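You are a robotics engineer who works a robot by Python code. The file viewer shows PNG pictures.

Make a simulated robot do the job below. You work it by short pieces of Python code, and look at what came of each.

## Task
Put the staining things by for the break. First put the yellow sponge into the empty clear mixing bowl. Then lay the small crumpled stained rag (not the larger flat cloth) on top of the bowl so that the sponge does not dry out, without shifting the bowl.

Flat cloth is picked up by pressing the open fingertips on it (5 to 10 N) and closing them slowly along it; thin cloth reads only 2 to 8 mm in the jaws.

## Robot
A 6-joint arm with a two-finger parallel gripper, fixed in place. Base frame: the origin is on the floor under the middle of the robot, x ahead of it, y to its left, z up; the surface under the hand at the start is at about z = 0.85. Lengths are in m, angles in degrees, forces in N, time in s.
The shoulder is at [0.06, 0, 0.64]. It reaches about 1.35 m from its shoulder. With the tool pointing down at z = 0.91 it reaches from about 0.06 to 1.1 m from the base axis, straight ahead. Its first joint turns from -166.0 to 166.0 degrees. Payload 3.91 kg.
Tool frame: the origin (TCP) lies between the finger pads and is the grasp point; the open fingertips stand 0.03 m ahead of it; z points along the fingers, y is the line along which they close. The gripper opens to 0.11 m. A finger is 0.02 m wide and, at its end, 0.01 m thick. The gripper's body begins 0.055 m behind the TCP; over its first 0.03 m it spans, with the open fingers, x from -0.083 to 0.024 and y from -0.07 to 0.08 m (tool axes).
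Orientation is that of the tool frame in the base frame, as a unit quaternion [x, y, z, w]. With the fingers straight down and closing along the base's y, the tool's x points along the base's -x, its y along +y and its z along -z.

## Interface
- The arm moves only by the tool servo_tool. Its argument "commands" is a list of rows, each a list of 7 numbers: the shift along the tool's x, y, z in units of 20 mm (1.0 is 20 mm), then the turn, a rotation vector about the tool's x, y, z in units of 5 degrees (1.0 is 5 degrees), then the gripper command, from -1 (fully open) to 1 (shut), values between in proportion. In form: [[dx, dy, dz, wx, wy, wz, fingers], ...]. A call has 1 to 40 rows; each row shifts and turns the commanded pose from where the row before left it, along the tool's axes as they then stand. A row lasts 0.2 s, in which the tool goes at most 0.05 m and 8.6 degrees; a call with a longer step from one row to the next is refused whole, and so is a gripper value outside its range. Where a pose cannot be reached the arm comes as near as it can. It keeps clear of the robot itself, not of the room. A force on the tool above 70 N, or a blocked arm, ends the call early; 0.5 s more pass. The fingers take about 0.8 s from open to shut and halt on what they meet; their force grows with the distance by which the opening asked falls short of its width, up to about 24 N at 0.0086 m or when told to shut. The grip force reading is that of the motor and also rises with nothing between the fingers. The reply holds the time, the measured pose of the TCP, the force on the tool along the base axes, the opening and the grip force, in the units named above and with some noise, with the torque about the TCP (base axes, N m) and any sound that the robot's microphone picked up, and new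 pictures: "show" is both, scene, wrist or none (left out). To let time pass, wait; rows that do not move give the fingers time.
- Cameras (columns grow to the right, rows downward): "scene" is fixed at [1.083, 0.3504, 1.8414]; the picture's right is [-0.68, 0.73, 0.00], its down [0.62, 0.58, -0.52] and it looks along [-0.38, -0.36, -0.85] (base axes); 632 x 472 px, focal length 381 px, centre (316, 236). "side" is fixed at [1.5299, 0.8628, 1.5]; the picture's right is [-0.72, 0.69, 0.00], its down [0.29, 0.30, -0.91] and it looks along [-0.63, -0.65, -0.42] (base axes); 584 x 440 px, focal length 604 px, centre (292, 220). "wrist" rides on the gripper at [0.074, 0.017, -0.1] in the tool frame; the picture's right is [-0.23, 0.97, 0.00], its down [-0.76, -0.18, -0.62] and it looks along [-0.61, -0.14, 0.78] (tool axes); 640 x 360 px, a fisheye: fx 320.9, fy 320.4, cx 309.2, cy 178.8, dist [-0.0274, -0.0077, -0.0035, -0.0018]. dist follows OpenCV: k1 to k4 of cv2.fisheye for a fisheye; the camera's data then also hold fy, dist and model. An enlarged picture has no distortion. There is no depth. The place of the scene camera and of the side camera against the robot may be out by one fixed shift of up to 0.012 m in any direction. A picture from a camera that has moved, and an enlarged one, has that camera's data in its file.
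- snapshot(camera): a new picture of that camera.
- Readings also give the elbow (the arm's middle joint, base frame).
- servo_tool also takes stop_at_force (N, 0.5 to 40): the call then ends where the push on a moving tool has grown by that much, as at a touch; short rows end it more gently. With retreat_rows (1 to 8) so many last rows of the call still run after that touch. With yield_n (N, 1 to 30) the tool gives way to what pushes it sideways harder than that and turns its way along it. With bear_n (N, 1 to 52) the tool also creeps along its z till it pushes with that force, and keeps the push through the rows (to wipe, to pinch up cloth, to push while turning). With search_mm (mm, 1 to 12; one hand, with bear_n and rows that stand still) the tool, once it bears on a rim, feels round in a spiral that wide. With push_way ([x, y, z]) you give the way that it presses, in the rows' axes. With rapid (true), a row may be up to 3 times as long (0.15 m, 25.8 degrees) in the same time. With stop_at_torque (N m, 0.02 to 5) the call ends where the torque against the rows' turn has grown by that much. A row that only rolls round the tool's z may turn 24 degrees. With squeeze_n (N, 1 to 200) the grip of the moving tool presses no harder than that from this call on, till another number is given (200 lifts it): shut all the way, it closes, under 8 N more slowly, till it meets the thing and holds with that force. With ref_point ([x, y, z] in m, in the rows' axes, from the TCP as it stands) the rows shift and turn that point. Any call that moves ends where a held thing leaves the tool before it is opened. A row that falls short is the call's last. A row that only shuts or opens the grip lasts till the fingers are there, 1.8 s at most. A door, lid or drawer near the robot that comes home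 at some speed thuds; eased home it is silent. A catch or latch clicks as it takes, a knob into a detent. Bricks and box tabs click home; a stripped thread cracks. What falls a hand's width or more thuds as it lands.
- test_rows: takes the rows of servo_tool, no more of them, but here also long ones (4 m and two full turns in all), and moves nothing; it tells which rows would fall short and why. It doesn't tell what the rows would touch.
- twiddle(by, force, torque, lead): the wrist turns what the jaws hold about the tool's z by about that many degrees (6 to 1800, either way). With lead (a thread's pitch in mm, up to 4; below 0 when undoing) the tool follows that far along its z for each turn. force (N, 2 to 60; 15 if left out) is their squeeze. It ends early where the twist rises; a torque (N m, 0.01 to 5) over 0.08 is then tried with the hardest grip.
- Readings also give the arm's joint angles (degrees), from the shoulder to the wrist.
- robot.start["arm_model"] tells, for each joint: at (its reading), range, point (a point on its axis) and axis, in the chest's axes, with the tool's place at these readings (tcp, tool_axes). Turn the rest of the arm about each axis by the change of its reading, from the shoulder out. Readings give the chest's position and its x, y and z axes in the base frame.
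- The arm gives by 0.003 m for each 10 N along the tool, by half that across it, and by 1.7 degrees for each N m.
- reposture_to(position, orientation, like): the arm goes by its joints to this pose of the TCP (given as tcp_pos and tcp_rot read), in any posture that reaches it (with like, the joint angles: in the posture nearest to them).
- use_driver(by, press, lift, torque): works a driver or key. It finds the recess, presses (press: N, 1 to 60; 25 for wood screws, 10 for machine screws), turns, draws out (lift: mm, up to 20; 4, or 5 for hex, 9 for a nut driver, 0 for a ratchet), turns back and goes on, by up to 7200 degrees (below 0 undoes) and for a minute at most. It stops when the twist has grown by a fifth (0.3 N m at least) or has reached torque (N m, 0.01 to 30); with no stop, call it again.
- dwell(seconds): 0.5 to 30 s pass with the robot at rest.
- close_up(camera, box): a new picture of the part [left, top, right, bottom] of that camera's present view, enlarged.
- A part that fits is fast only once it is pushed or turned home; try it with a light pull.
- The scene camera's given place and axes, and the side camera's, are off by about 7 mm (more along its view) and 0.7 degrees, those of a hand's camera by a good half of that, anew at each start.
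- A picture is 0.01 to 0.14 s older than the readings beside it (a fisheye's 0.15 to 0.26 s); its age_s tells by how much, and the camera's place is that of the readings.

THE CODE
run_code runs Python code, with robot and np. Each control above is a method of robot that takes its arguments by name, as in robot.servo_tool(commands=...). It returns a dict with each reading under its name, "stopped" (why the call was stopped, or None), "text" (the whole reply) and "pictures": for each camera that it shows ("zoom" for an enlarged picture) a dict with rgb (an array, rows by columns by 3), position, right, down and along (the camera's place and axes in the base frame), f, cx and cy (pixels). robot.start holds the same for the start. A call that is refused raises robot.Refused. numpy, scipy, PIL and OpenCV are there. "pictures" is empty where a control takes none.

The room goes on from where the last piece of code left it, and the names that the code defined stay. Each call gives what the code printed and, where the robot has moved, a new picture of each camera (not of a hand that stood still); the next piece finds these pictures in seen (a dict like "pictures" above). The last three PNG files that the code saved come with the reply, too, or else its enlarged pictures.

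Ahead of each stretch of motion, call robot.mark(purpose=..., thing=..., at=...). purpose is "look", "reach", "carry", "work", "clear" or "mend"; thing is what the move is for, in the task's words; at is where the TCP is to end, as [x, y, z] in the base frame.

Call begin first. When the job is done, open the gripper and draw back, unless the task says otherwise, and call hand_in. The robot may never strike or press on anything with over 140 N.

Request:
begin()

```text
The code runs in /workdir/runs/start0.
clock: 0.0
tcp_pos: [0.5064, -0.4864, 1.1485]
tcp_rot: [0.0, 1.0, 0.001, 0.0]
ft_force: [0.2, 0.8, 0.1]
ft_torque: [-0.01, -0.02, -0.03]
gripper_width: 0.11
grip_force: 0.1
joint angles: [47.5, 7.5, 0.0, 73.1, 0.0, 99.3, -47.5]
elbow: [0.1419, -0.0892, 1.2234]
chest position: [0.0615, -0.0017, 0.6387]
chest axes: [[1.0, 0.0002, -0.0028], [-0.0002, 1.0, 0.002], [0.0028, -0.002, 1.0]]
at 0 s; pictures: scene, wrist, side
```

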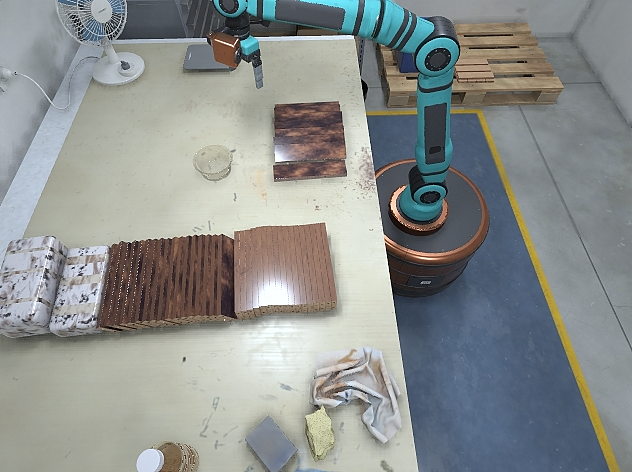

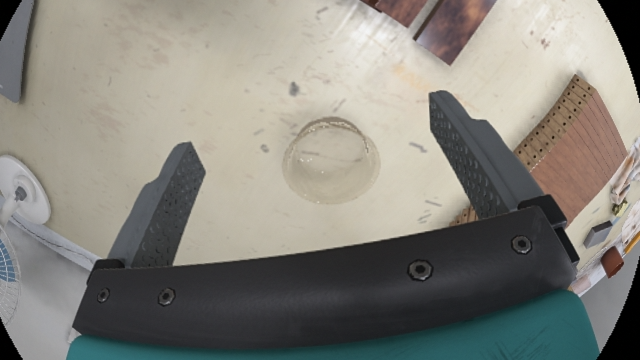

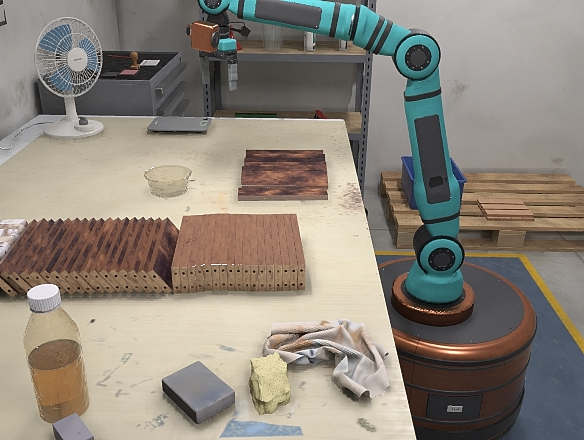

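```python
import numpy as np
from PIL import Image
print(robot.start.keys())
for k,v in robot.start['pictures'].items():
    print(k,{a:b for a,b in v.items() if a!='rgb'})
print(robot.start['arm_model'])
a=robot.close_up(camera='scene',box=[270,330,430,472])
b=robot.close_up(camera='side',box=[220,300,410,440])
c=robot.close_up(camera='side',box=[125,145,215,215])
```

```text
dict_keys(['stopped', 'text', 'clock', 'tcp_pos', 'tcp_rot', 'ft_force', 'ft_torque', 'gripper_width', 'grip_force', 'joint angles', 'elbow', 'chest position', 'chest axes', 'pictures', 'arm_model'])
scene {'position': array([1.083 , 0.3504, 1.8414]), 'right': array([-0.6841,  0.7294,  0.    ]), 'down': array([ 0.6235,  0.5847, -0.5191]), 'along': array([-0.3786, -0.3551, -0.8547]), 'f': 380.8, 'cx': 316.0, 'cy': 236.0, 'age_s': 0.086}
wrist {'position': array([ 0.4326, -0.4681,  1.2474]), 'right': array([ 2.260e-01,  9.741e-01, -3.000e-04]), 'down': array([ 0.762 , -0.1766,  0.623 ]), 'along': array([ 0.6068, -0.1411, -0.7822]), 'f': 320.9, 'cx': 309.2, 'cy': 178.8, 'fy': 320.4, 'dist': array([-0.0274, -0.0077, -0.0035, -0.0018]), 'model': 'fisheye', 'age_s': 0.178}
side {'position': array([1.5299, 0.8628, 1.5   ]), 'right': array([-0.7202,  0.6938,  0.    ]), 'down': array([ 0.2907,  0.3017, -0.908 ]), 'along': array([-0.63  , -0.6539, -0.4189]), 'f': 604.4, 'cx': 292.0, 'cy': 220.0, 'age_s': 0.051}
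{'at': [47.52, 7.53, 0.0, 73.09, 0.03, 99.28, -47.53], 'range': [[-164.0, 164.0], [-84.0, 118.0], [0.0, 0.0], [2.0, 147.0], [-164.0, 164.0], [-115.0, 115.0], [-172.0, 172.0]], 'point': [[-0.0013, 0.001, -0.1493], [-0.0018, 0.0013, 0.0007], [0.0135, -0.0156, 0.1771], [0.08, -0.0887, 0.5827], [0.1914, -0.2104, 0.6574], [0.4392, -0.481, 0.7193], [0.4395, -0.4812, 0.6493]], 'axis': [[0.0028, -0.002, -1.0], [0.7375, 0.6753, 0.0007], [0.0, 0.0, 0.0], [0.7375, 0.6753, 0.0007], [0.6658, -0.7273, 0.1663], [0.7374, 0.6754, 0.0012], [0.0044, -0.0029, -1.0]], 'slides': [False, False, False, False, False, False, False], 'tcp': [0.4401, -0.4816, 0.5143], 'tool_axes': [[-1.0, -0.0002, -0.0044], [-0.0002, 1.0, -0.0029], [0.0044, -0.0029, -1.0]]}
at 0 s; pictures: 002_zoom.png, 003_zoom.png, 004_zoom.png
```

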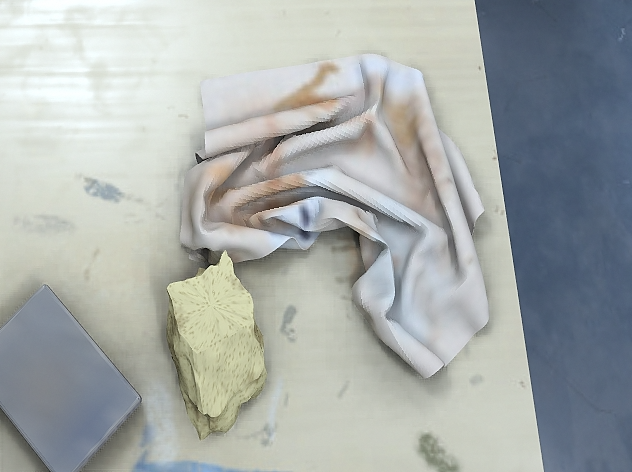

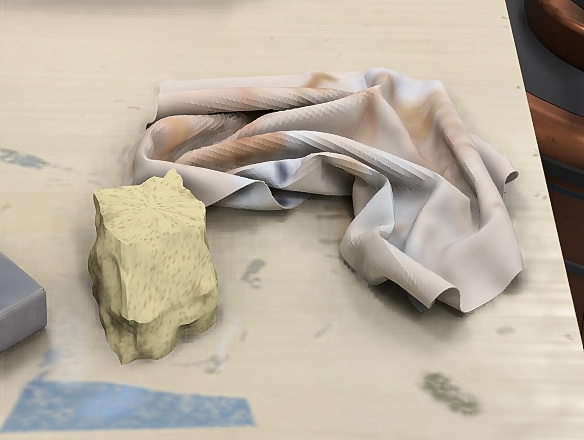

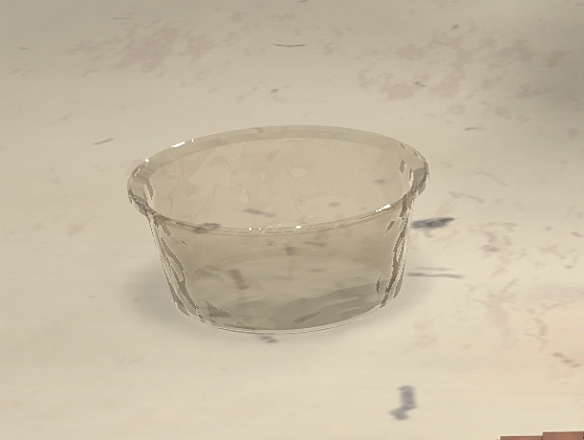

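```python
Z={}
Z['scene_rag']=a['pictures']['zoom'];Z['side_rag']=b['pictures']['zoom'];Z['side_bowl']=c['pictures']['zoom']
for k,v in Z.items(): print(k,{a_:b_ for a_,b_ in v.items() if a_!='rgb'})
Z['scene_bowl']=robot.close_up(camera='scene',box=[165,128,260,199])['pictures']['zoom']
Z['wrist_bowl']=robot.close_up(camera='wrist',box=[240,100,420,220])['pictures']['zoom']
Z['wrist_right']=robot.close_up(camera='wrist',box=[540,150,640,300])['pictures']['zoom']
```

```text
scene_rag {'position': array([1.083 , 0.3504, 1.8414]), 'right': array([-0.6841,  0.7294,  0.    ]), 'down': array([ 0.6235,  0.5847, -0.5191]), 'along': array([-0.3786, -0.3551, -0.8547]), 'f': 1265.8, 'cx': 203.0, 'cy': -312.5, 'age_s': 0.086}
side_rag {'position': array([1.5299, 0.8628, 1.5   ]), 'right': array([-0.7202,  0.6938,  0.    ]), 'down': array([ 0.2907,  0.3017, -0.908 ]), 'along': array([-0.63  , -0.6539, -0.4189]), 'f': 1857.9, 'cx': 221.3, 'cy': -236.2, 'age_s': 0.051}
side_bowl {'position': array([1.5299, 0.8628, 1.5   ]), 'right': array([-0.7202,  0.6938,  0.    ]), 'down': array([ 0.2907,  0.3017, -0.908 ]), 'along': array([-0.63  , -0.6539, -0.4189]), 'f': 3799.4, 'cx': 1058.9, 'cy': 471.4, 'age_s': 0.051}
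at 0 s; pictures: 005_zoom.png, 006_zoom.png, 007_zoom.png
```

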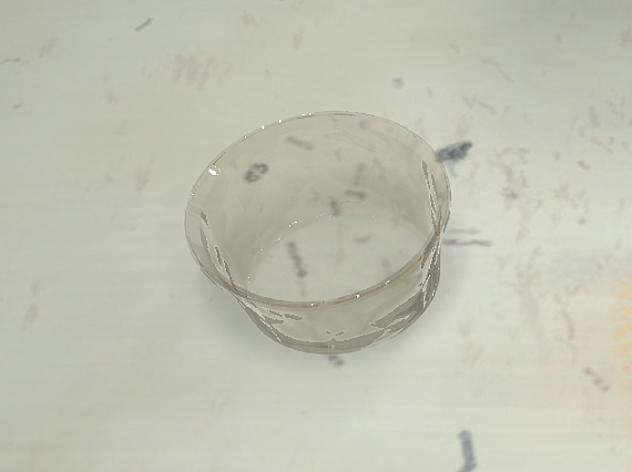

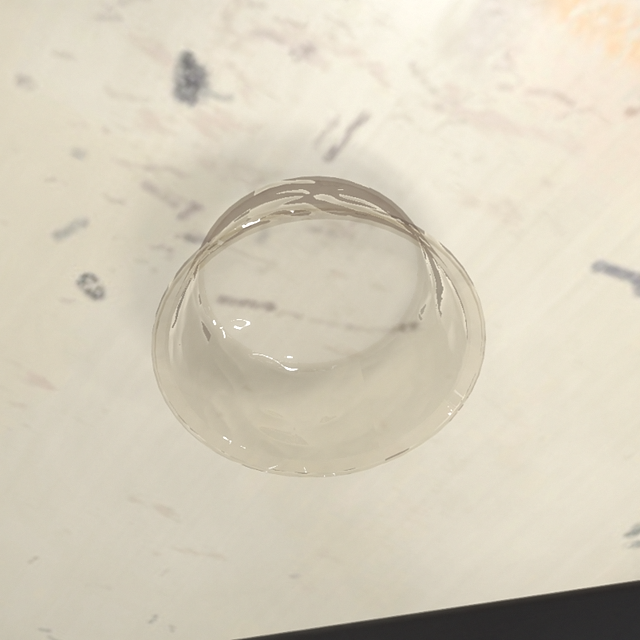

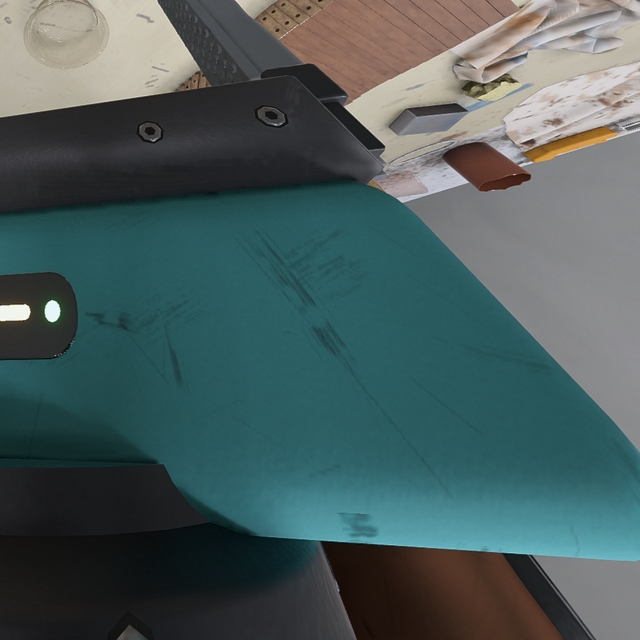

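```python
import cv2
from scipy.spatial.transform import Rotation as R
from scipy.optimize import least_squares
def ray(c,u,v):
    if c.get('model')=='fisheye':
        K=np.array([[c['f'],0,c['cx']],[0,c['fy'],c['cy']],[0,0,1.]])
        xd=(u-c['cx'])/c['f'];yd=(v-c['cy'])/c['fy'];td=np.hypot(xd,yd);k=c['dist']
        th=td
        for _ in range(30):
            th=td/(1+k[0]*th**2+k[1]*th**4+k[2]*th**6+k[3]*th**8)
        d=np.sin(th)*(xd/td*c['right']+yd/td*c['down'])+np.cos(th)*c['along']
    else:
        d=(u-c['cx'])/c['f']*c['right']+(v-c['cy'])/c['f']*c['down']+c['along']
    return np.array(c['position']),d/np.linalg.norm(d)
def proj(c,P):
    P=np.atleast_2d(P)-c['position']
    x,y,z=P@c['right'],P@c['down'],P@c['along']
    if c.get('model')=='fisheye':
        r=np.hypot(x,y);th=np.arctan2(r,z);k=c['dist']
        td=th*(1+k[0]*th**2+k[1]*th**4+k[2]*th**6+k[3]*th**8)
        return np.c_[c['cx']+c['f']*td*x/r,c['cy']+c['fy']*td*y/r]
    return np.c_[c['cx']+c['f']*x/z,c['cy']+c['f']*y/z]
def onz(c,u,v,z):
    p,d=ray(c,u,v);return p+d*(z-p[2])/d[2]
def tri(*obs):
    A=np.zeros((3,3));B=np.zeros(3);rs=[]
    for c,u,v in obs:
        p,d=ray(c,u,v);M=np.eye(3)-np.outer(d,d);A+=M;B+=M@p;rs.append((p,M))
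    X=np.linalg.solve(A,B)
    return X.round(4),[round(float(np.linalg.norm(M@(X-p))),4) for p,M in rs]
np.set_printoptions(precision=4,suppress=True)
# table marks
print('mark near bowl',tri((Z['scene_bowl'],454,152),(Z['side_bowl'],433,222),(Z['wrist_bowl'],189,77)))
print('mark2',tri((Z['scene_bowl'],256,172),(Z['side_bowl'],206,226),(Z['wrist_bowl'],90,286)))
print('mark1 scene-side',tri((Z['scene_bowl'],454,152),(Z['side_bowl'],433,222)))
for n,u,v in [('scene_bowl',454,152),('side_bowl',433,222),('wrist_bowl',189,77)]: print(n,onz(Z[n],u,v,.85))
print('green mark',tri((Z['scene_rag'],436,453),(Z['side_rag'],451,393)))
print('mark',tri((Z['scene_rag'],289,318),(Z['side_rag'],252,270)))
for n,u,v in [('scene_rag',289,318),('side_rag',252,270)]: print(n,onz(Z[n],u,v,.85))
print('sponge tip',tri((Z['scene_rag'],225,251),(Z['side_rag'],173,169)))
print('sponge L',tri((Z['scene_rag'],168,286),(Z['side_rag'],94,192)))
print('sponge front low',tri((Z['scene_rag'],201,438),(Z['side_rag'],123,364)))
print('sponge front hi',tri((Z['scene_rag'],208,416),(Z['side_rag'],135,322)))
print('sponge R',tri((Z['scene_rag'],252,300),(Z['side_rag'],204,207)))
print('sponge top mid',tri((Z['scene_rag'],190,349),(Z['side_rag'],120,240)))
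print('rag corner',tri((Z['scene_rag'],202,80),(Z['side_rag'],160,81)))
print('rag corner2',tri((Z['scene_rag'],484,211),(Z['side_rag'],518,172)))
print('rag corner3',tri((Z['scene_rag'],488,320),(Z['side_rag'],522,268)))
print('rag peak',tri((Z['scene_rag'],371,113),(Z['side_rag'],380,87)))
print('rag ridge',tri((Z['scene_rag'],310,172),(Z['side_rag'],283,133)))
rim={'scene_bowl':[(185,223),(200,180),(240,140),(290,118),(335,111),(390,120),(430,147),(451,195),(440,238),(400,277),(350,299),(300,307),(250,300),(205,272)],
'side_bowl':[(127,187),(150,156),(200,136),(290,125),(360,130),(410,147),(429,172),(400,207),(340,227),(270,235),(200,232),(150,213)],
'wrist_bowl':[(152,340),(170,283),(215,238),(300,209),(380,215),(440,243),(475,290),(486,340),(465,402),(400,454),(310,476),(230,457),(175,410)]}
def fitcircle(rim,cams,x0,zfix=None):
    def res(x):
        z=x[2] if zfix is None else zfix
        r=[]
        for n in cams:
            t=np.linspace(0,2*np.pi,1440)
            pr=proj(Z[n],np.c_[x[0]+x[3]*np.cos(t),x[1]+x[3]*np.sin(t),z+0*t])
            sc=np.linalg.norm(Z[n]['position']-np.array([x[0],x[1],z]))/Z[n]['f']
            for u,v in rim[n]:
                P=onz(Z[n],u,v,z);s=np.sign(np.hypot(*(P[:2]-x[:2]))-x[3])
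                r.append(s*np.min(np.hypot(pr[:,0]-u,pr[:,1]-v))*sc)
        return r
    s=least_squares(res,x0,diff_step=1e-4);return s.x,np.std(s.fun)
x0=[*onz(Z['wrist_bowl'],320,340,.9)[:2],.9,.06]
for cams in [list(rim),['scene_bowl','wrist_bowl'],['side_bowl','wrist_bowl'],['scene_bowl','side_bowl']]:
    print(cams,fitcircle(rim,cams,x0))
for n in rim: print(n,fitcircle(rim,[n],x0,.91))
```

```text
mark near bowl (array([ 0.5886, -0.5222,  0.8575]), [0.0109, 0.0113, 0.0041])
mark2 (array([ 0.6694, -0.5875,  0.8581]), [0.0113, 0.012, 0.0042])
mark1 scene-side (array([ 0.6068, -0.4952,  0.8779]), [0.0075, 0.0075])
scene_bowl [ 0.5873 -0.5144  0.85  ]
side_bowl [ 0.5703 -0.5628  0.85  ]
wrist_bowl [ 0.5876 -0.5248  0.85  ]
green mark (array([0.9805, 0.4574, 0.8626]), [0.0059, 0.0059])
mark (array([0.9879, 0.3331, 0.8649]), [0.0071, 0.0071])
scene_rag [0.981  0.3377 0.85  ]
side_rag [0.981  0.3163 0.85  ]
sponge tip (array([0.9897, 0.2748, 0.8974]), [0.0065, 0.0065])
sponge L (array([1.0325, 0.2614, 0.8979]), [0.0067, 0.0067])
sponge front low (array([1.0813, 0.3383, 0.8653]), [0.0063, 0.0063])
sponge front hi (array([1.069 , 0.3333, 0.8804]), [0.0062, 0.0062])
sponge R (array([0.9995, 0.3087, 0.8973]), [0.0064, 0.0064])
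sponge top mid (array([1.049 , 0.299 , 0.8983]), [0.0056, 0.0056])
rag corner (array([0.9114, 0.1787, 0.868 ]), [0.0071, 0.0071])
rag corner2 (array([0.843 , 0.3895, 0.8816]), [0.0064, 0.0064])
rag corner3 (array([0.8957, 0.4337, 0.8737]), [0.0065, 0.0065])
rag peak (array([0.8457, 0.29  , 0.8878]), [0.0046, 0.0046])
rag ridge (array([0.9099, 0.2812, 0.8841]), [0.0088, 0.0088])
['scene_bowl', 'side_bowl', 'wrist_bowl'] (array([ 0.6855, -0.4912,  0.9131,  0.0655]), np.float64(0.0067225532054711904))
['scene_bowl', 'wrist_bowl'] (array([ 0.6857, -0.4927,  0.9029,  0.0649]), np.float64(0.0031401589611724187))
['side_bowl', 'wrist_bowl'] (array([ 0.6835, -0.4982,  0.9167,  0.0656]), np.float64(0.0038959184805626474))
['scene_bowl', 'side_bowl'] (array([ 0.6989, -0.4679,  0.9297,  0.0642]), np.float64(0.004602275369925065))
scene_bowl (array([ 0.6864, -0.4825,  0.9005,  0.0642]), np.float64(0.00043116608153126495))
side_bowl (array([ 0.6766, -0.5233,  0.9   ,  0.0673]), np.float64(0.001198933304569586))
wrist_bowl (array([ 0.6841, -0.4958,  0.9   ,  0.0647]), np.float64(0.00043107725740246835))
at 0 s; pictures: none, as the robot has not moved
```

```python
Z['scene_grip']=robot.close_up(camera='scene',box=[205,25,305,100])['pictures']['zoom']
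Z['side_grip']=robot.close_up(camera='side',box=[180,25,280,100])['pictures']['zoom']
Z['scene_sp']=robot.close_up(camera='scene',box=[270,395,370,470])['pictures']['zoom']
Z['wrist0']=robot.start['pictures']['wrist'];Z['scene0']=robot.start['pictures']['scene'];Z['side0']=robot.start['pictures']['side']
```

```text
at 0 s; pictures: 008_zoom.png, 009_zoom.png, 010_zoom.png
```

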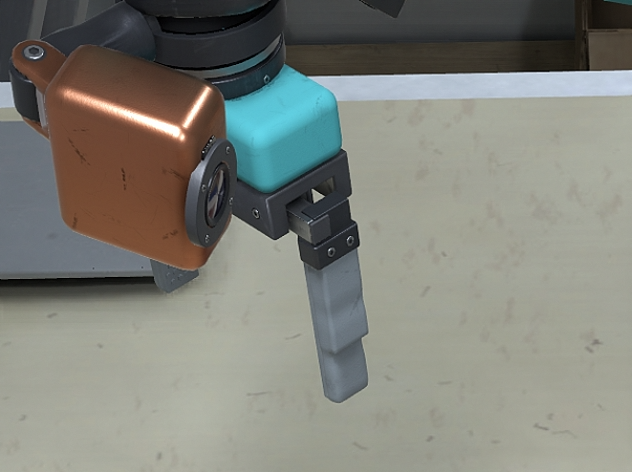

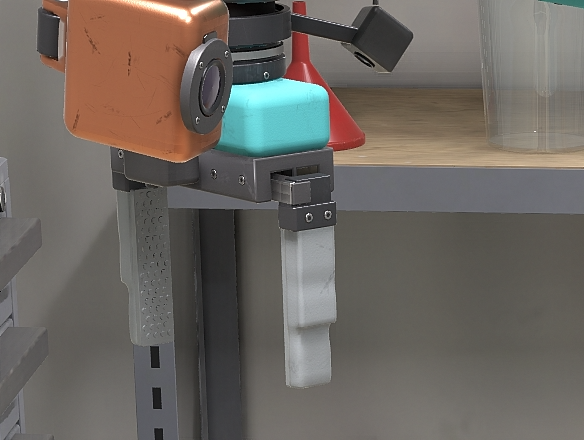

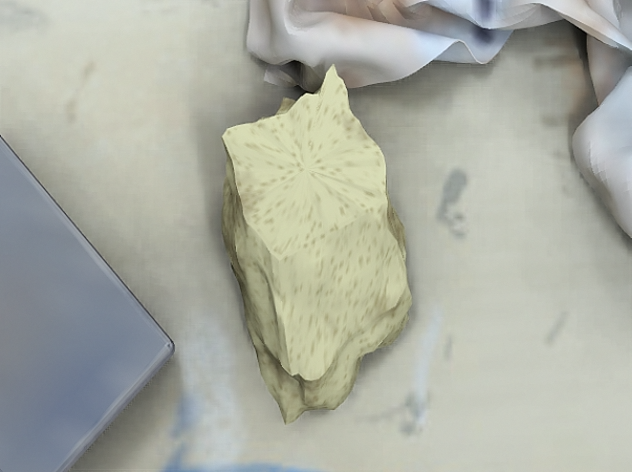

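```python
def corr(c,p):
    d=dict(c);Rm=R.from_rotvec(p[3:6]).as_matrix()
    d['position']=c['position']+p[:3]
    for k in('right','down','along'): d[k]=Rm@c[k]
    return d
tcp0=np.array(robot.start['tcp_pos'])
print(proj(Z['wrist0'],[tcp0+[sx*.01,sy*.055,-.03] for sy in(-1,1) for sx in(-1,1)]))
print(proj(Z['scene_grip'],tcp0+[0,.065,-.03]),proj(Z['side_grip'],[tcp0+[0,.065,-.03],tcp0+[0,-.055,-.03]]))
known=[(tcp0+[0,.065,-.03],[('scene_grip',351,397),('side_grip',311,386)]),(tcp0+[0,-.055,-.03],[('side_grip',155,344)])]
pts={
'm1':(True,[('scene_bowl',454,152),('side_bowl',433,222),('wrist_bowl',189,77)]),
'm2':(True,[('scene_bowl',256,172),('side_bowl',206,226),('wrist_bowl',90,286)]),
'm3':(True,[('scene_bowl',466,437),('side_bowl',407,391),('wrist_bowl',601,267)]),
'g':(True,[('scene_rag',436,453),('side_rag',451,393)]),
'm4':(True,[('scene_rag',289,318),('side_rag',252,270)]),
'sp tip':(False,[('scene_rag',225,251),('side_rag',173,169)]),
'sp L':(False,[('scene_rag',168,286),('side_rag',94,192)]),
'sp fl':(False,[('scene_rag',201,438),('side_rag',123,364)]),
'sp fh':(False,[('scene_rag',208,416),('side_rag',135,322)]),
'sp R':(False,[('scene_rag',252,300),('side_rag',204,207)]),
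'sp tm':(False,[('scene_rag',190,349),('side_rag',120,240)]),
'rc1':(False,[('scene_rag',202,80),('side_rag',160,81)]),
'rc2':(False,[('scene_rag',484,211),('side_rag',518,172)]),
'rc3':(False,[('scene_rag',488,320),('side_rag',522,268)]),
}
names=list(pts)
def cam(n,x):
    i={'sce':0,'sid':1,'wri':2}[n[:3]]
    p=x[6*i:6*i+6].copy()
    if i<2:p[:3]+=x[18:21]
    return corr(Z[n],p)
def res(x):
    r=[]
    for i,s in enumerate([1,1,.55]):
        r+=list(x[6*i:6*i+3]/(.005*s))+list(x[6*i+3:6*i+6]/(np.radians(.45)*s))
    r+=list(x[18:21]/.005)+[(x[21]-.85)/.005]
    for P,obs in known:
        for n,u,v in obs:
            p,d=ray(cam(n,x),u,v);r+=list(np.cross(d,P-p)/.0015)
    for j,k in enumerate(names):
        P=x[22+3*j:25+3*j]
        if pts[k][0]: r.append((P[2]-x[21])/.0005)
        for n,u,v in pts[k][1]:
            p,d=ray(cam(n,x),u,v);r+=list(np.cross(d,P-p)/.001)
    return np.array(r)
x0=np.r_[np.zeros(21),.85,np.concatenate([tri(*[(Z[n],u,v) for n,u,v in pts[k][1]])[0] for k in names])]
s=least_squares(res,x0);X=s.x
print(s.cost,X[:18].reshape(3,6),X[18:22])
for j,k in enumerate(names):print(k,X[22+3*j:25+3*j])
Zraw=dict(Z)
C={n:cam(n,X) for n in Z}
Z=C
print(fitcircle(rim,list(rim),[.685,-.495,.905,.065]))
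Z=Zraw
print('rag peak',tri((C['scene_rag'],371,113),(C['side_rag'],380,87)))
print('rag ridge',tri((C['scene_rag'],310,172),(C['side_rag'],283,133)))
def ortho(c,xr,yr,z,ppm=2500,grid=.02):
    # picture: up = +x, left = +y
    W=int((yr[1]-yr[0])*ppm);H=int((xr[1]-xr[0])*ppm)
    yy,xx=np.meshgrid(yr[1]-np.arange(W)/ppm,xr[1]-np.arange(H)/ppm)
    uv=proj(c,np.c_[xx.ravel(),yy.ravel(),np.full(xx.size,z)]).astype(np.float32)
    im=cv2.remap(np.ascontiguousarray(c['rgb']),uv[:,0].reshape(H,W),uv[:,1].reshape(H,W),cv2.INTER_CUBIC)
    ov=im.copy()
    for g in np.arange(np.ceil(xr[0]/grid),xr[1]/grid)*grid:
        r_=int((xr[1]-g)*ppm);cv2.line(ov,(0,r_),(W,r_),(255,0,0),1)
    for g in np.arange(np.ceil(yr[0]/grid),yr[1]/grid)*grid:
        c_=int((yr[1]-g)*ppm);cv2.line(ov,(c_,0),(c_,H),(255,0,0),1)
    im=cv2.addWeighted(im,.75,ov,.25,0)
    for g in np.arange(np.ceil(xr[0]/grid),xr[1]/grid)*grid:
        r_=int((xr[1]-g)*ppm);cv2.putText(im,'%.2f'%g,(0,r_-2),0,.38,(200,0,0),1)
    for g in np.arange(np.ceil(yr[0]/grid),yr[1]/grid)*grid:
        c_=int((yr[1]-g)*ppm);cv2.putText(im,'%.2f'%g,(c_+1,10),0,.38,(0,0,200),1)
    return im
Image.fromarray(ortho(C['scene_rag'],(.80,1.14),(.14,.48),.875)).save('o1.png')
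```

```text
[[193.7029 140.841 ]
 [209.0712 172.1173]
 [420.6853  94.1743]
 [422.6185 131.3523]]
[[336.1695 387.7546]] [[323.817  412.9727]
 [168.2716 371.8962]]
4.083390454321616 [[ 0.0017 -0.0015  0.0001 -0.0058 -0.0011 -0.0006]
 [-0.0009  0.0012 -0.0002  0.0088 -0.0003 -0.0017]
 [ 0.0006 -0.0002 -0.0008 -0.0004  0.0003  0.0004]] [ 0.0008 -0.0003 -0.0002  0.8508]
m1 [ 0.588  -0.525   0.8507]
m2 [ 0.6691 -0.591   0.8509]
m3 [ 0.7094 -0.3738  0.8508]
g [0.9784 0.4559 0.8507]
m4 [0.9851 0.3296 0.8508]
sp tip [0.987  0.2705 0.884 ]
sp L [1.0303 0.2569 0.8845]
sp fl [1.0798 0.3347 0.8521]
sp fh [1.0675 0.3298 0.8674]
sp R [0.9971 0.305  0.8843]
sp tm [1.0471 0.2951 0.8854]
rc1 [0.907  0.1727 0.8526]
rc2 [0.8389 0.3872 0.8685]
rc3 [0.8924 0.4319 0.8611]
(array([ 0.6864, -0.4964,  0.9062,  0.0652]), np.float64(0.000779499653967415))
rag peak (array([0.8411, 0.2862, 0.8739]), [0.0017, 0.0017])
rag ridge (array([0.9061, 0.2771, 0.87  ]), [0.0025, 0.0025])
at 0 s; pictures: o1.png
```

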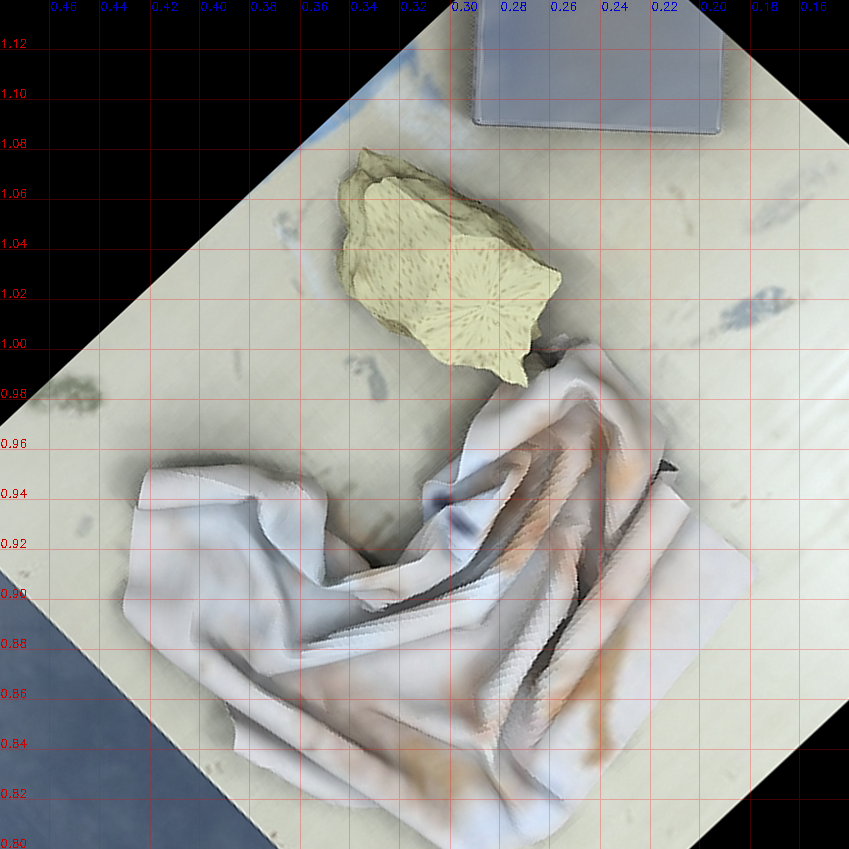

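```python
from scipy.spatial.transform import Slerp
from scipy.interpolate import PchipInterpolator
last=robot.start
R0=R.from_quat([0,1,0,0])
def yawR(a): return R.from_euler('z',a,degrees=True)*R0
def g(w): return float(np.clip(1-2*w/.11,-1,1))
def cur(): return np.array(last['tcp_pos']),R.from_quat(last['tcp_rot'])
def rows_from(poses,start=None):
    p,r=start or cur();out=[]
    for P,Q,G in poses:
        d=r.inv().apply(P-p)/.02;w=np.degrees((r.inv()*Q).as_rotvec())/5
        out.append([*map(float,d),*map(float,w),float(G)]);p,r=np.array(P),Q
    return out
def bez(ctrl,n=400):
    t=np.linspace(0,1,n)[:,None];P=[np.array(c,float)[None]+0*t for c in ctrl]
    while len(P)>1:P=[(1-t)*a+t*b for a,b in zip(P[:-1],P[1:])]
    return P[0]
def rounded(wps,rad):
    wps=[np.array(w,float) for w in wps];out=[wps[0][None]]
    for i in range(1,len(wps)-1):
        a,b,c=wps[i-1:i+2];la=np.linalg.norm(b-a);lc=np.linalg.norm(c-b)
        ra=min(rad,la*(.999 if i==1 else .499));rc=min(rad,lc*(.999 if i==len(wps)-2 else .499))
        out.append(bez([b+(a-b)/la*ra,b,b+(c-b)/lc*rc],60))
    out.append(wps[-1][None]);return np.vstack(out)
def profile(n,ramp):
    ramp=max(1,min(ramp,n//2));v=np.ones(n)
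    for i in range(ramp):
        s_=np.sin((i+1)/(ramp+1)*np.pi/2)**1.5;v[i]=min(v[i],s_);v[-1-i]=min(v[-1-i],s_)
    return np.cumsum(v)/v.sum()
def plan(curve,Q1,g0,g1,step=.04,astep=6,ramp=4,Q0=None,rspan=(0,1),gspan=(0,1)):
    Q0=Q0 if Q0 is not None else cur()[1]
    sl=np.r_[0,np.cumsum(np.linalg.norm(np.diff(curve,axis=0),axis=1))];L=sl[-1]
    A=np.degrees((Q0.inv()*Q1).magnitude())/(rspan[1]-rspan[0]);n=1
    while True:
        s_=profile(n,ramp);m=np.max(np.diff(np.r_[0,s_]))
        if m*L<=step and m*A<=astep:break
        n+=1
    S=Slerp([0,1],R.concatenate([Q0,Q1]));out=[]
    for t in s_:
        P=np.array([np.interp(t*L,sl,curve[:,k]) for k in range(3)])
        tr=np.clip((t-rspan[0])/(rspan[1]-rspan[0]),0,1);tg=np.clip((t-gspan[0])/(gspan[1]-gspan[0]),0,1)
        out.append((P,S(tr),g0+(g1-g0)*tg))
    return out
def go(poses,**kw):
    global last
    last=robot.servo_tool(commands=rows_from(poses),**kw)
    print(last['text']);return last
p,r=cur()
pre=np.array([1.032,.304,.965])
ps=plan(rounded([p,[1.025,.298,1.03],pre],.06),yawR(60),-1,g(.082),step=.045,gspan=(.5,.9))
print(len(ps))
print(robot.test_rows(commands=rows_from(ps+[(np.array([1.032,.304,.888]),yawR(60),g(.082))]))['text'])
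# bowl bottom
Z=C
bot={'scene_bowl':[(255,325),(290,346),(330,353),(380,343),(420,317)],'side_bowl':[(185,314),(230,330),(280,334),(330,327),(375,311)],'wrist_bowl':[(215,222),(260,187),(310,176),(360,185),(405,212)]}
print(fitcircle(bot,list(bot),[.686,-.496,.852,.045]))
Z=Zraw
Image.fromarray(ortho(C['scene0'],(.3,1.5),(-.7,.6),.86,ppm=700,grid=.1)).save('o2.png')
```

```text
26
would fall short: row 23, 24, 25, 26 (row 23: joint 5 at its end (1 is at the shoulder); short by 0.031 m and 2.0 degrees; another posture of the arm reaches the last pose)
(array([ 0.6864, -0.497 ,  0.853 ,  0.0496]), np.float64(0.0005241609704491647))
at 0 s; pictures: scene, wrist, side, o2.png
```

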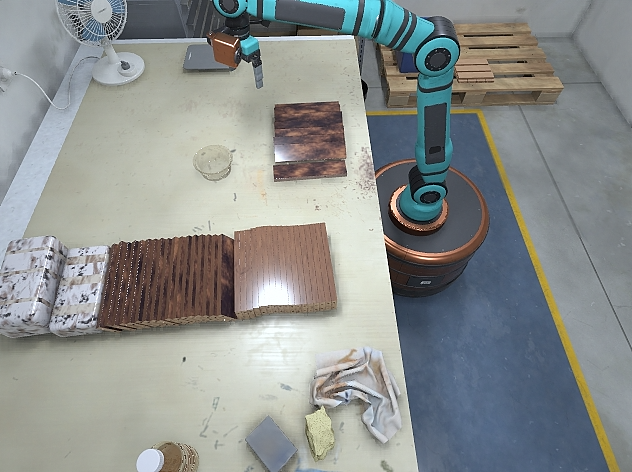

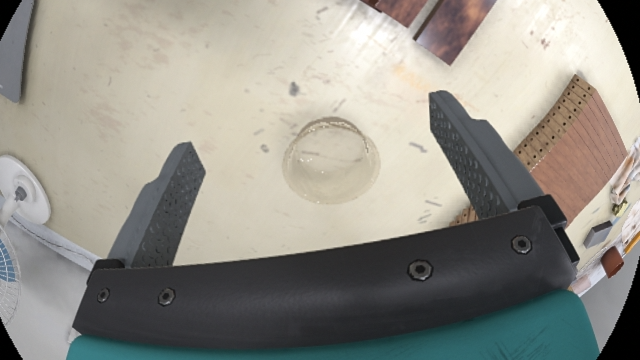

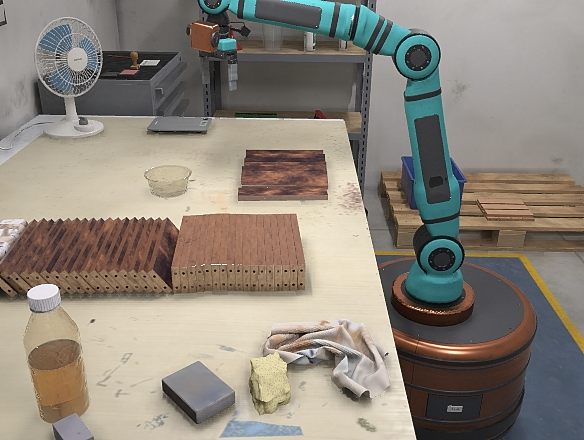

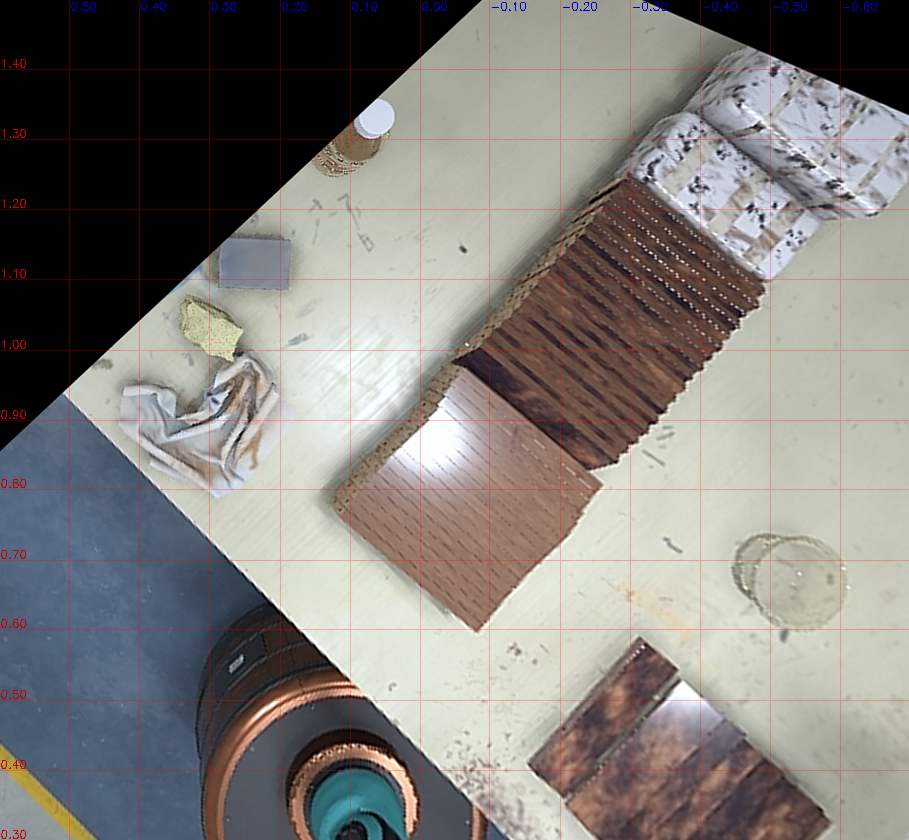

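```python
am=robot.start['arm_model'];cp=np.array(robot.start['chest position']);ca=np.array(robot.start['chest axes']).T
def fk(q):
    P=np.array(am['tcp']);M=np.array(am['tool_axes']).T
    for i in range(6,-1,-1):
        Rm=R.from_rotvec(np.array(am['axis'][i])*np.radians(q[i]-am['at'][i])).as_matrix();o=np.array(am['point'][i])
        P=o+Rm@(P-o);M=Rm@M
    return cp+ca@P,R.from_matrix(ca@M)
def ik(P,Q,q0=None):
    q0=np.array(q0 if q0 is not None else last['joint angles'],float);idx=[0,1,3,4,5,6]
    def f(x):
        q=q0.copy();q[idx]=x;p,r=fk(q);return np.r_[p-P,.3*(r.inv()*Q).as_rotvec()]
    s=least_squares(f,q0[idx]);q=q0.copy();q[idx]=s.x;return q.round(1),round(float(np.linalg.norm(s.fun)),4)
def lean(yaw,a): return yawR(yaw)*R.from_euler('y',-a,degrees=True)
print(lean(60,12).as_matrix()[:,2])
for a in (0,8,12,16):
    for z in (.885,.93,.97,1.02):
        Q=lean(60,a);P=np.array([1.032,.304,.885])-Q.as_matrix()[:,2]*(z-.885)
        print(a,z,ik(P,Q))
for z in (.88,1.0,1.1,1.2,1.25):
    print('rag',z,ik(np.array([.89,.3,z]),yawR(60)),'mid',ik(np.array([.75,-.1,z]),yawR(60)),'bowl',ik(np.array([.686,-.496,z]),yawR(0)))
print('stack',tri((C['scene0'],336,303),(C['side0'],304,264)),tri((C['scene0'],325,223),(C['side0'],296,214)))
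```

```text
[ 0.104   0.1801 -0.9781]
0 0.885 (array([-17.4,  49.1,   0. ,  35.5,  -0. ,  95.4, -42.6]), 0.0)
0 0.93 (array([-17.4,  52. ,   0. ,  25.1,  -0. , 102.9, -42.6]), 0.0)
0 0.97 (array([-17.4,  57.8,   0. ,   9.3,  -0. , 112.3, -42.6]), 0.0062)
0 1.02 (array([-17.4,  55.4,   0. ,   9.3,  -0. , 112.6, -42.6]), 0.0269)
8 0.885 (array([-16.3,  45.1,   0. ,  43.2,   5.5,  86. , -43.8]), 0.0)
8 0.93 (array([-16. ,  45.6,   0. ,  37.6,   5.5,  91.1, -43.6]), 0.0)
8 0.97 (array([-15.8,  46.9,   0. ,  30.7,   5.6,  96.5, -43.3]), 0.0)
8 1.02 (array([-15.5,  54.8,   0. ,   9.6,   5.9, 109.8, -42.2]), 0.0001)
12 0.885 (array([-15.7,  43.4,   0. ,  46.6,   8.4,  81.5, -44.9]), 0.0)
12 0.93 (array([-15.3,  43.2,   0. ,  42.3,   8.4,  86. , -44.6]), 0.0)
12 0.97 (array([-15. ,  43.6,   0. ,  37.4,   8.5,  90.5, -44.3]), 0.0)
12 1.02 (array([-14.5,  45.4,   0. ,  28.6,   8.6,  97.4, -43.7]), 0.0)
16 0.885 (array([-15.1,  41.8,   0. ,  49.7,  11.5,  77.2, -46.3]), 0.0)
16 0.93 (array([-14.6,  41.1,   0. ,  46.5,  11.4,  81.2, -46. ]), 0.0)
16 0.97 (array([-14.1,  40.8,   0. ,  42.8,  11.4,  85.1, -45.7]), 0.0)
16 1.02 (array([-13.6,  41.3,   0. ,  36.9,  11.5,  90.6, -45.2]), 0.0)
rag 0.88 (array([-19.9,  29.9,   0. ,  69.6,  -0. ,  80.4, -40.1]), 0.0) mid (array([  8.2,  11.4,   0. ,  96.7,  -0. ,  71.9, -68.2]), 0.0) bowl (array([ 38.4,  21.1,   0. ,  83.2,  -0. ,  75.7, -38.4]), 0.0)
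rag 1.0 (array([-19.9,  30.3,   0. ,  56.4,  -0. ,  93.3, -40.1]), 0.0) mid (array([  8.2,  10. ,   0. ,  85.9,  -0. ,  84.1, -68.2]), 0.0) bowl (array([ 38.4,  20.4,   0. ,  71.7,  -0. ,  87.9, -38.4]), 0.0)
rag 1.1 (array([-19.9,  34.3,   0. ,  38.9,  -0. , 106.8, -40.1]), 0.0) mid (array([  8.2,  10.7,   0. ,  74.5,  -0. ,  94.8, -68.2]), 0.0) bowl (array([ 38.4,  22.1,   0. ,  58.6,  -0. ,  99.3, -38.4]), 0.0)
rag 1.2 (array([-19.9,  44.4,   0. ,   9.3,  -0. , 124.3, -40.1]), 0.0221) mid (array([  8.2,  13.8,   0. ,  59.6,  -0. , 106.6, -68.2]), 0.0) bowl (array([ 38.4,  27.6,   0. ,  38.7,  -0. , 113.7, -38.4]), 0.0)
rag 1.25 (array([-19.9,  42.3,   0. ,   9.3,  -0. , 123.8, -40.1]), 0.0517) mid (array([  8.2,  16.7,   0. ,  49.8,  -0. , 113.5, -68.2]), 0.0) bowl (array([ 38.4,  36.5,   0. ,  16.5,  -0. , 127. , -38.4]), 0.0)
stack (array([0.7876, 0.1342, 0.9158]), [0.0004, 0.0004]) (array([ 0.6222, -0.0562,  0.9089]), [0.0004, 0.0004])
at 0 s; pictures: none, as the robot has not moved
```

```python
Qs=lean(60,14);zs=Qs.as_matrix()[:,2]
Gs=np.array([1.030,.300,.888])
pre=Gs-zs*.075
p,r=cur()
ps=plan(rounded([p,Gs-zs*.15,pre],.07),Qs,-1,g(.082),step=.045,gspan=(.5,.9),rspan=(0,.9))
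t=robot.test_rows(commands=rows_from(ps))['text'];print(len(ps),t)
if 'fall short:' not in t:
    robot.mark(purpose='reach',thing='yellow sponge',at=Gs.tolist())
    go(ps)
```

```text
26 every row is in reach
clock: 6.5
tcp_pos: [1.0199, 0.2843, 0.9606]
tcp_rot: [-0.498, 0.859, 0.062, 0.103]
ft_force: [-0.6, -0.1, -0.4]
ft_torque: [0.02, -0.01, 0.0]
gripper_width: 0.0819
grip_force: 0.1
joint angles: [-14.5, 40.5, 0.0, 43.2, 9.9, 86.3, -45.4]
elbow: [0.4684, 0.1075, 1.0606]
joints allow a turn about the tool's z of: [210.0, -120.0]
chest position: [0.0642, 0.0011, 0.6385]
chest axes: [[1.0, 0.0, -0.0058], [0.0, 1.0, -0.0013], [0.0058, 0.0013, 1.0]]
at 6 s; pictures: scene, wrist, side
```

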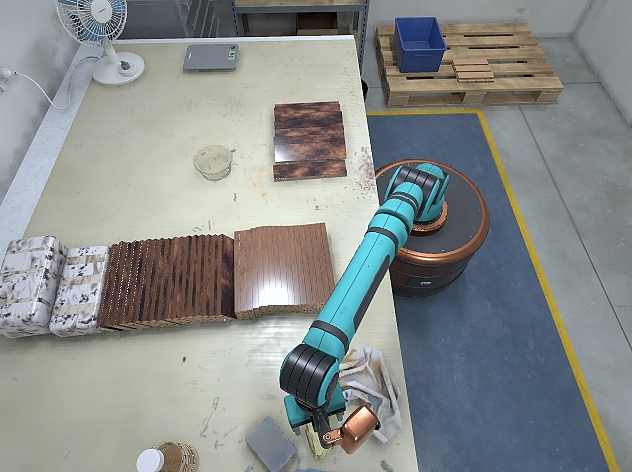

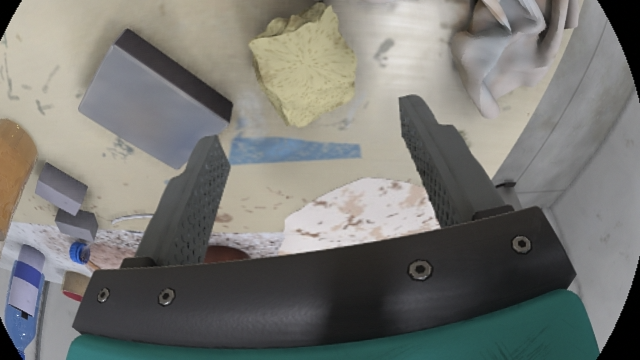

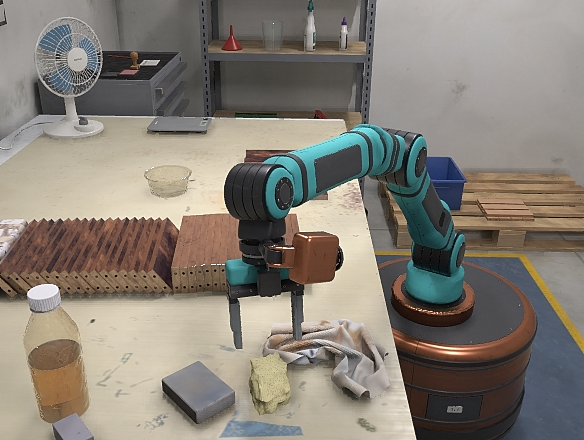

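```python
Z['wrist1']=seen['wrist'];C['wrist1']=cam('wrist1',X)
Z['wrist_sp']=robot.close_up(camera='wrist',box=[200,0,420,170])['pictures']['zoom'];C['wrist_sp']=cam('wrist_sp',X)
Z['side_sp']=robot.close_up(camera='side',box=[185,300,345,420])['pictures']['zoom'];C['side_sp']=cam('side_sp',X)
def tips(P,Q,w):
    return [[P+Q.apply([sx*.01,sy*(w/2+o),.03]) for sx,o in[(-1,0),(1,0),(1,.01),(-1,.01)]] for sy in(-1,1)]
def draw(c,polys=(),points=(),name='d.png'):
    im=np.ascontiguousarray(c['rgb']).copy()
    for pl in polys: cv2.polylines(im,[proj(c,np.array(pl)).round().astype(np.int32)],True,(255,0,0),1)
    for P in points: cv2.circle(im,tuple(int(v) for v in proj(c,P)[0].round()),3,(0,0,255),1)
    Image.fromarray(im).save(name)
spp=[X[22+3*j:25+3*j] for j,k in enumerate(names) if k[:2] in('sp','m4')]
p,r=cur()
draw(C['wrist_sp'],tips(p,r,.082)+tips(Gs,Qs,.082),spp,'d1.png')
draw(C['side_sp'],tips(p,r,.082)+tips(Gs,Qs,.082),spp,'d2.png')
draw(C['scene_sp'],tips(Gs,Qs,.082),spp,'d3.png')
```

```text
at 6 s; pictures: d1.png, d2.png, d3.png
```

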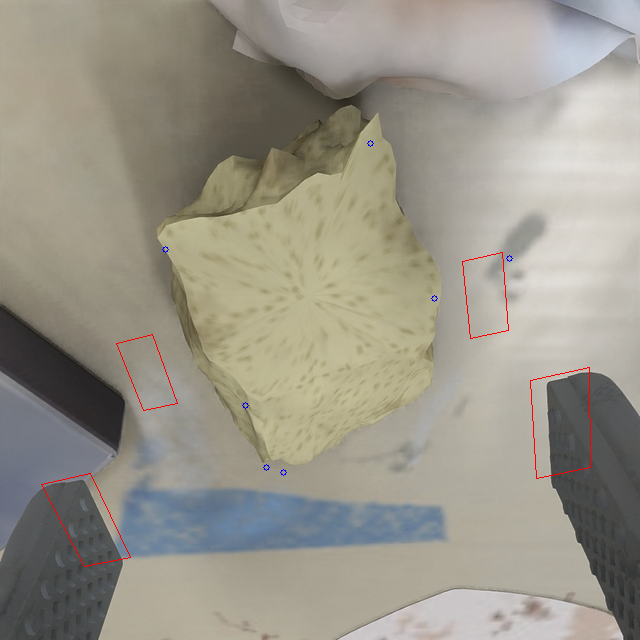

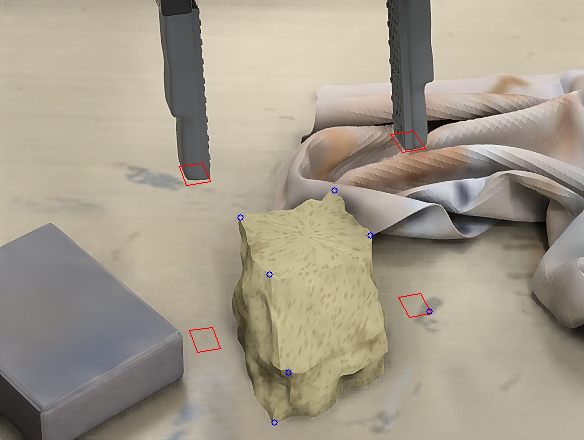

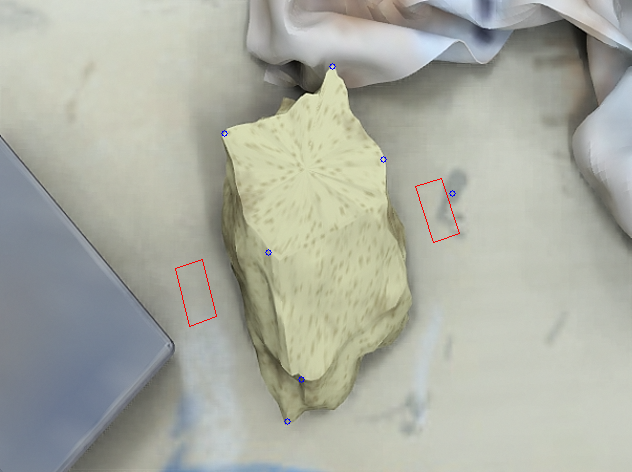

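```python
pts['sp tip'][1].append(('wrist_sp',379,114));pts['sp L'][1].append(('wrist_sp',158,234));pts['m4'][1].append(('wrist_sp',520,238));pts['sp tm'][1].append(('wrist_sp',241,393))
pts['sp c']=(False,[('scene_sp',305,168),('side_sp',305,237),('wrist_sp',307,294)])
pts['m5']=(True,[('scene_sp',413,414),('side_sp',391,428),('wrist_sp',406,454)])
known+= [(p+r.apply([0,-.046,.03]),[('side_sp',196,176)]),(p+r.apply([0,.046,.03]),[('side_sp',411,145)])]
names=list(pts)
x0=np.r_[X[:22],np.concatenate([tri(*[(C[n],u,v) for n,u,v in pts[k][1]])[0] for k in names])]
s=least_squares(res,x0);X=s.x
print(s.cost,X[:18].reshape(3,6),X[18:22])
for j,k in enumerate(names):print(k,X[22+3*j:25+3*j])
Zraw=dict(Z);C={n:cam(n,X) for n in Z};Z=C
print(fitcircle(rim,list(rim),[.685,-.495,.905,.065]));print(fitcircle(bot,list(bot),[.686,-.496,.852,.045]))
Z=Zraw
draw(C['wrist_sp'],tips(p,r,.082)+tips(Gs,Qs,.082),[X[22+3*j:25+3*j] for j,k in enumerate(names) if k[:2] in('sp','m4','m5')],'d1.png')
draw(C['scene_sp'],tips(Gs,Qs,.082),[],'d3.png')
```

```text
11.094248857758762 [[ 0.0008 -0.003  -0.0008 -0.0035 -0.0015 -0.0005]
 [-0.0011 -0.0004  0.0004  0.0103  0.0001 -0.0024]
 [ 0.0027  0.0011 -0.002  -0.0003  0.0017 -0.0004]] [-0.0003 -0.0034 -0.0004  0.8513]
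m1 [ 0.5885 -0.5236  0.8513]
m2 [ 0.6693 -0.5893  0.8515]
m3 [ 0.7093 -0.3733  0.8514]
g [0.977  0.4533 0.8513]
m4 [0.983  0.3271 0.8513]
sp tip [0.9851 0.2683 0.8843]
sp L [1.0292 0.2547 0.8856]
sp fl [1.0784 0.3324 0.8529]
sp fh [1.066  0.3274 0.8682]
sp R [0.9958 0.3027 0.885 ]
sp tm [1.0458 0.2926 0.886 ]
rc1 [0.9059 0.1708 0.8533]
rc2 [0.8378 0.3848 0.8694]
rc3 [0.8912 0.4294 0.8619]
sp c [1.0174 0.2844 0.8856]
m5 [1.0457 0.3648 0.8511]
(array([ 0.6864, -0.4952,  0.9068,  0.0648]), np.float64(0.0007926334335029488))
(array([ 0.6864, -0.4957,  0.8537,  0.0492]), np.float64(0.0005492830802069011))
at 6 s; pictures: d1.png, d3.png
```

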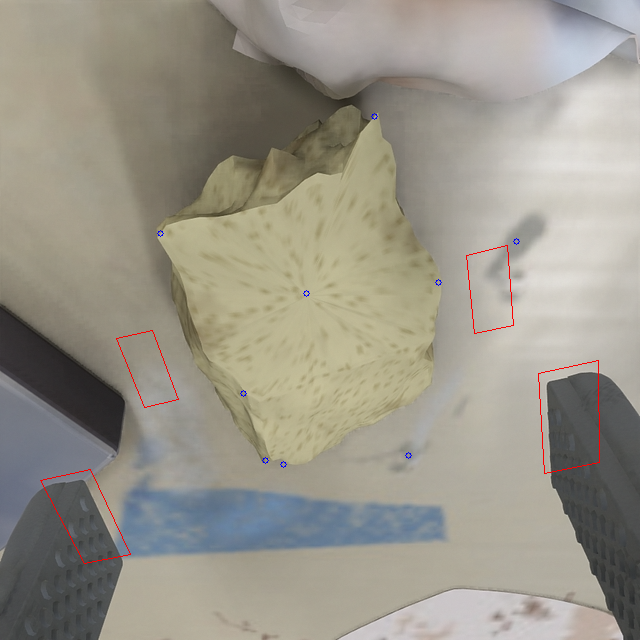

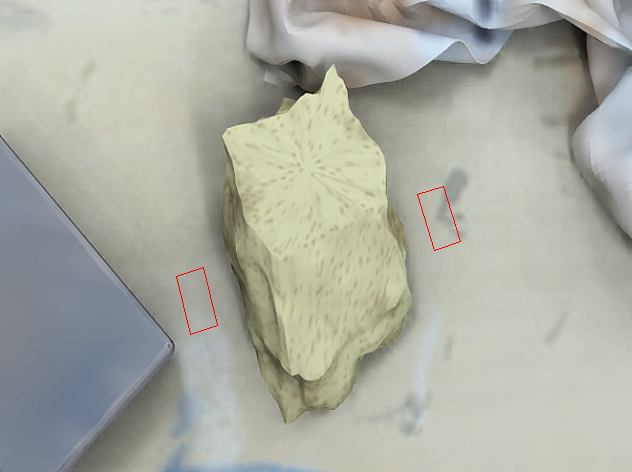

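```python
Gs=np.array([1.027,.297,.890])
p,r=cur()
robot.mark(purpose='reach',thing='yellow sponge',at=Gs.tolist())
ps=plan(np.array([p,Gs]),Qs,g(.082),g(.082),step=.02,ramp=3)
ps+=[(Gs,Qs,1.0)]
go(ps,squeeze_n=10)
```

```text
clock: 11.1
tcp_pos: [1.027, 0.2979, 0.8908]
tcp_rot: [-0.494, 0.861, 0.06, 0.105]
ft_force: [0.7, 0.1, 0.2]
ft_torque: [-0.04, 0.03, 0.01]
gripper_width: 0.0366
grip_force: 6.2
joint angles: [-15.2, 40.6, 0.0, 50.4, 9.9, 78.8, -45.7]
elbow: [0.4672, 0.1105, 1.0598]
joints allow a turn about the tool's z of: [210.0, -120.0]
chest position: [0.0643, 0.0012, 0.6385]
chest axes: [[1.0, 0.0, -0.0059], [0.0, 1.0, -0.0014], [0.0059, 0.0014, 1.0]]
at 11 s; pictures: scene, wrist, side
```

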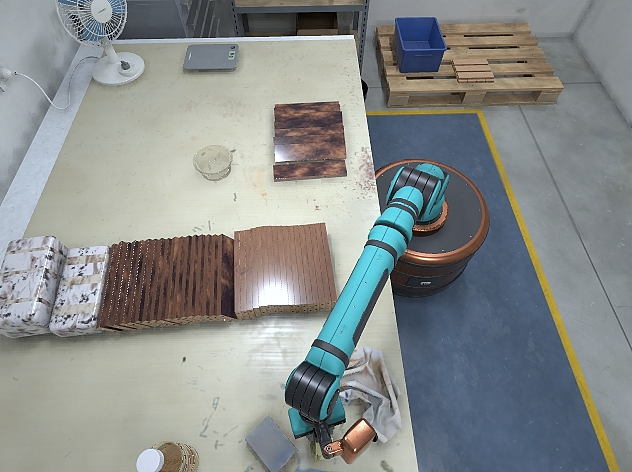

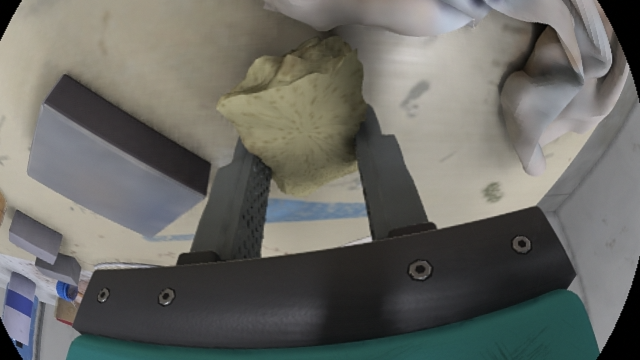

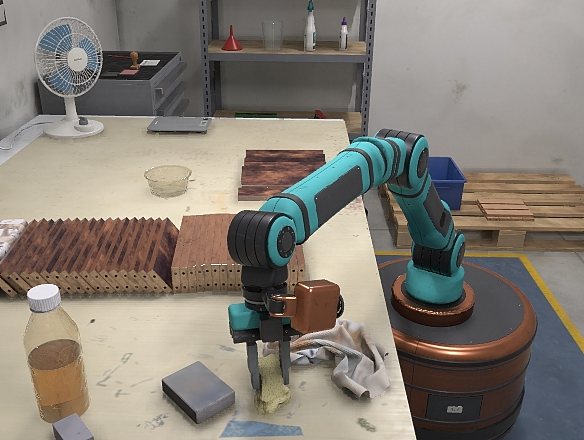

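```python
Z['side_sp2']=robot.close_up(camera='side',box=[210,335,330,425])['pictures']['zoom']
o=robot.close_up(camera='wrist',box=[190,10,430,230]);Z['wrist_sp2']=o['pictures']['zoom'];print(o['text'])
```

```text
2.24 times; it has an f, cx and cy of its own
at 11 s; pictures: 020_zoom.png, 021_zoom.png
```

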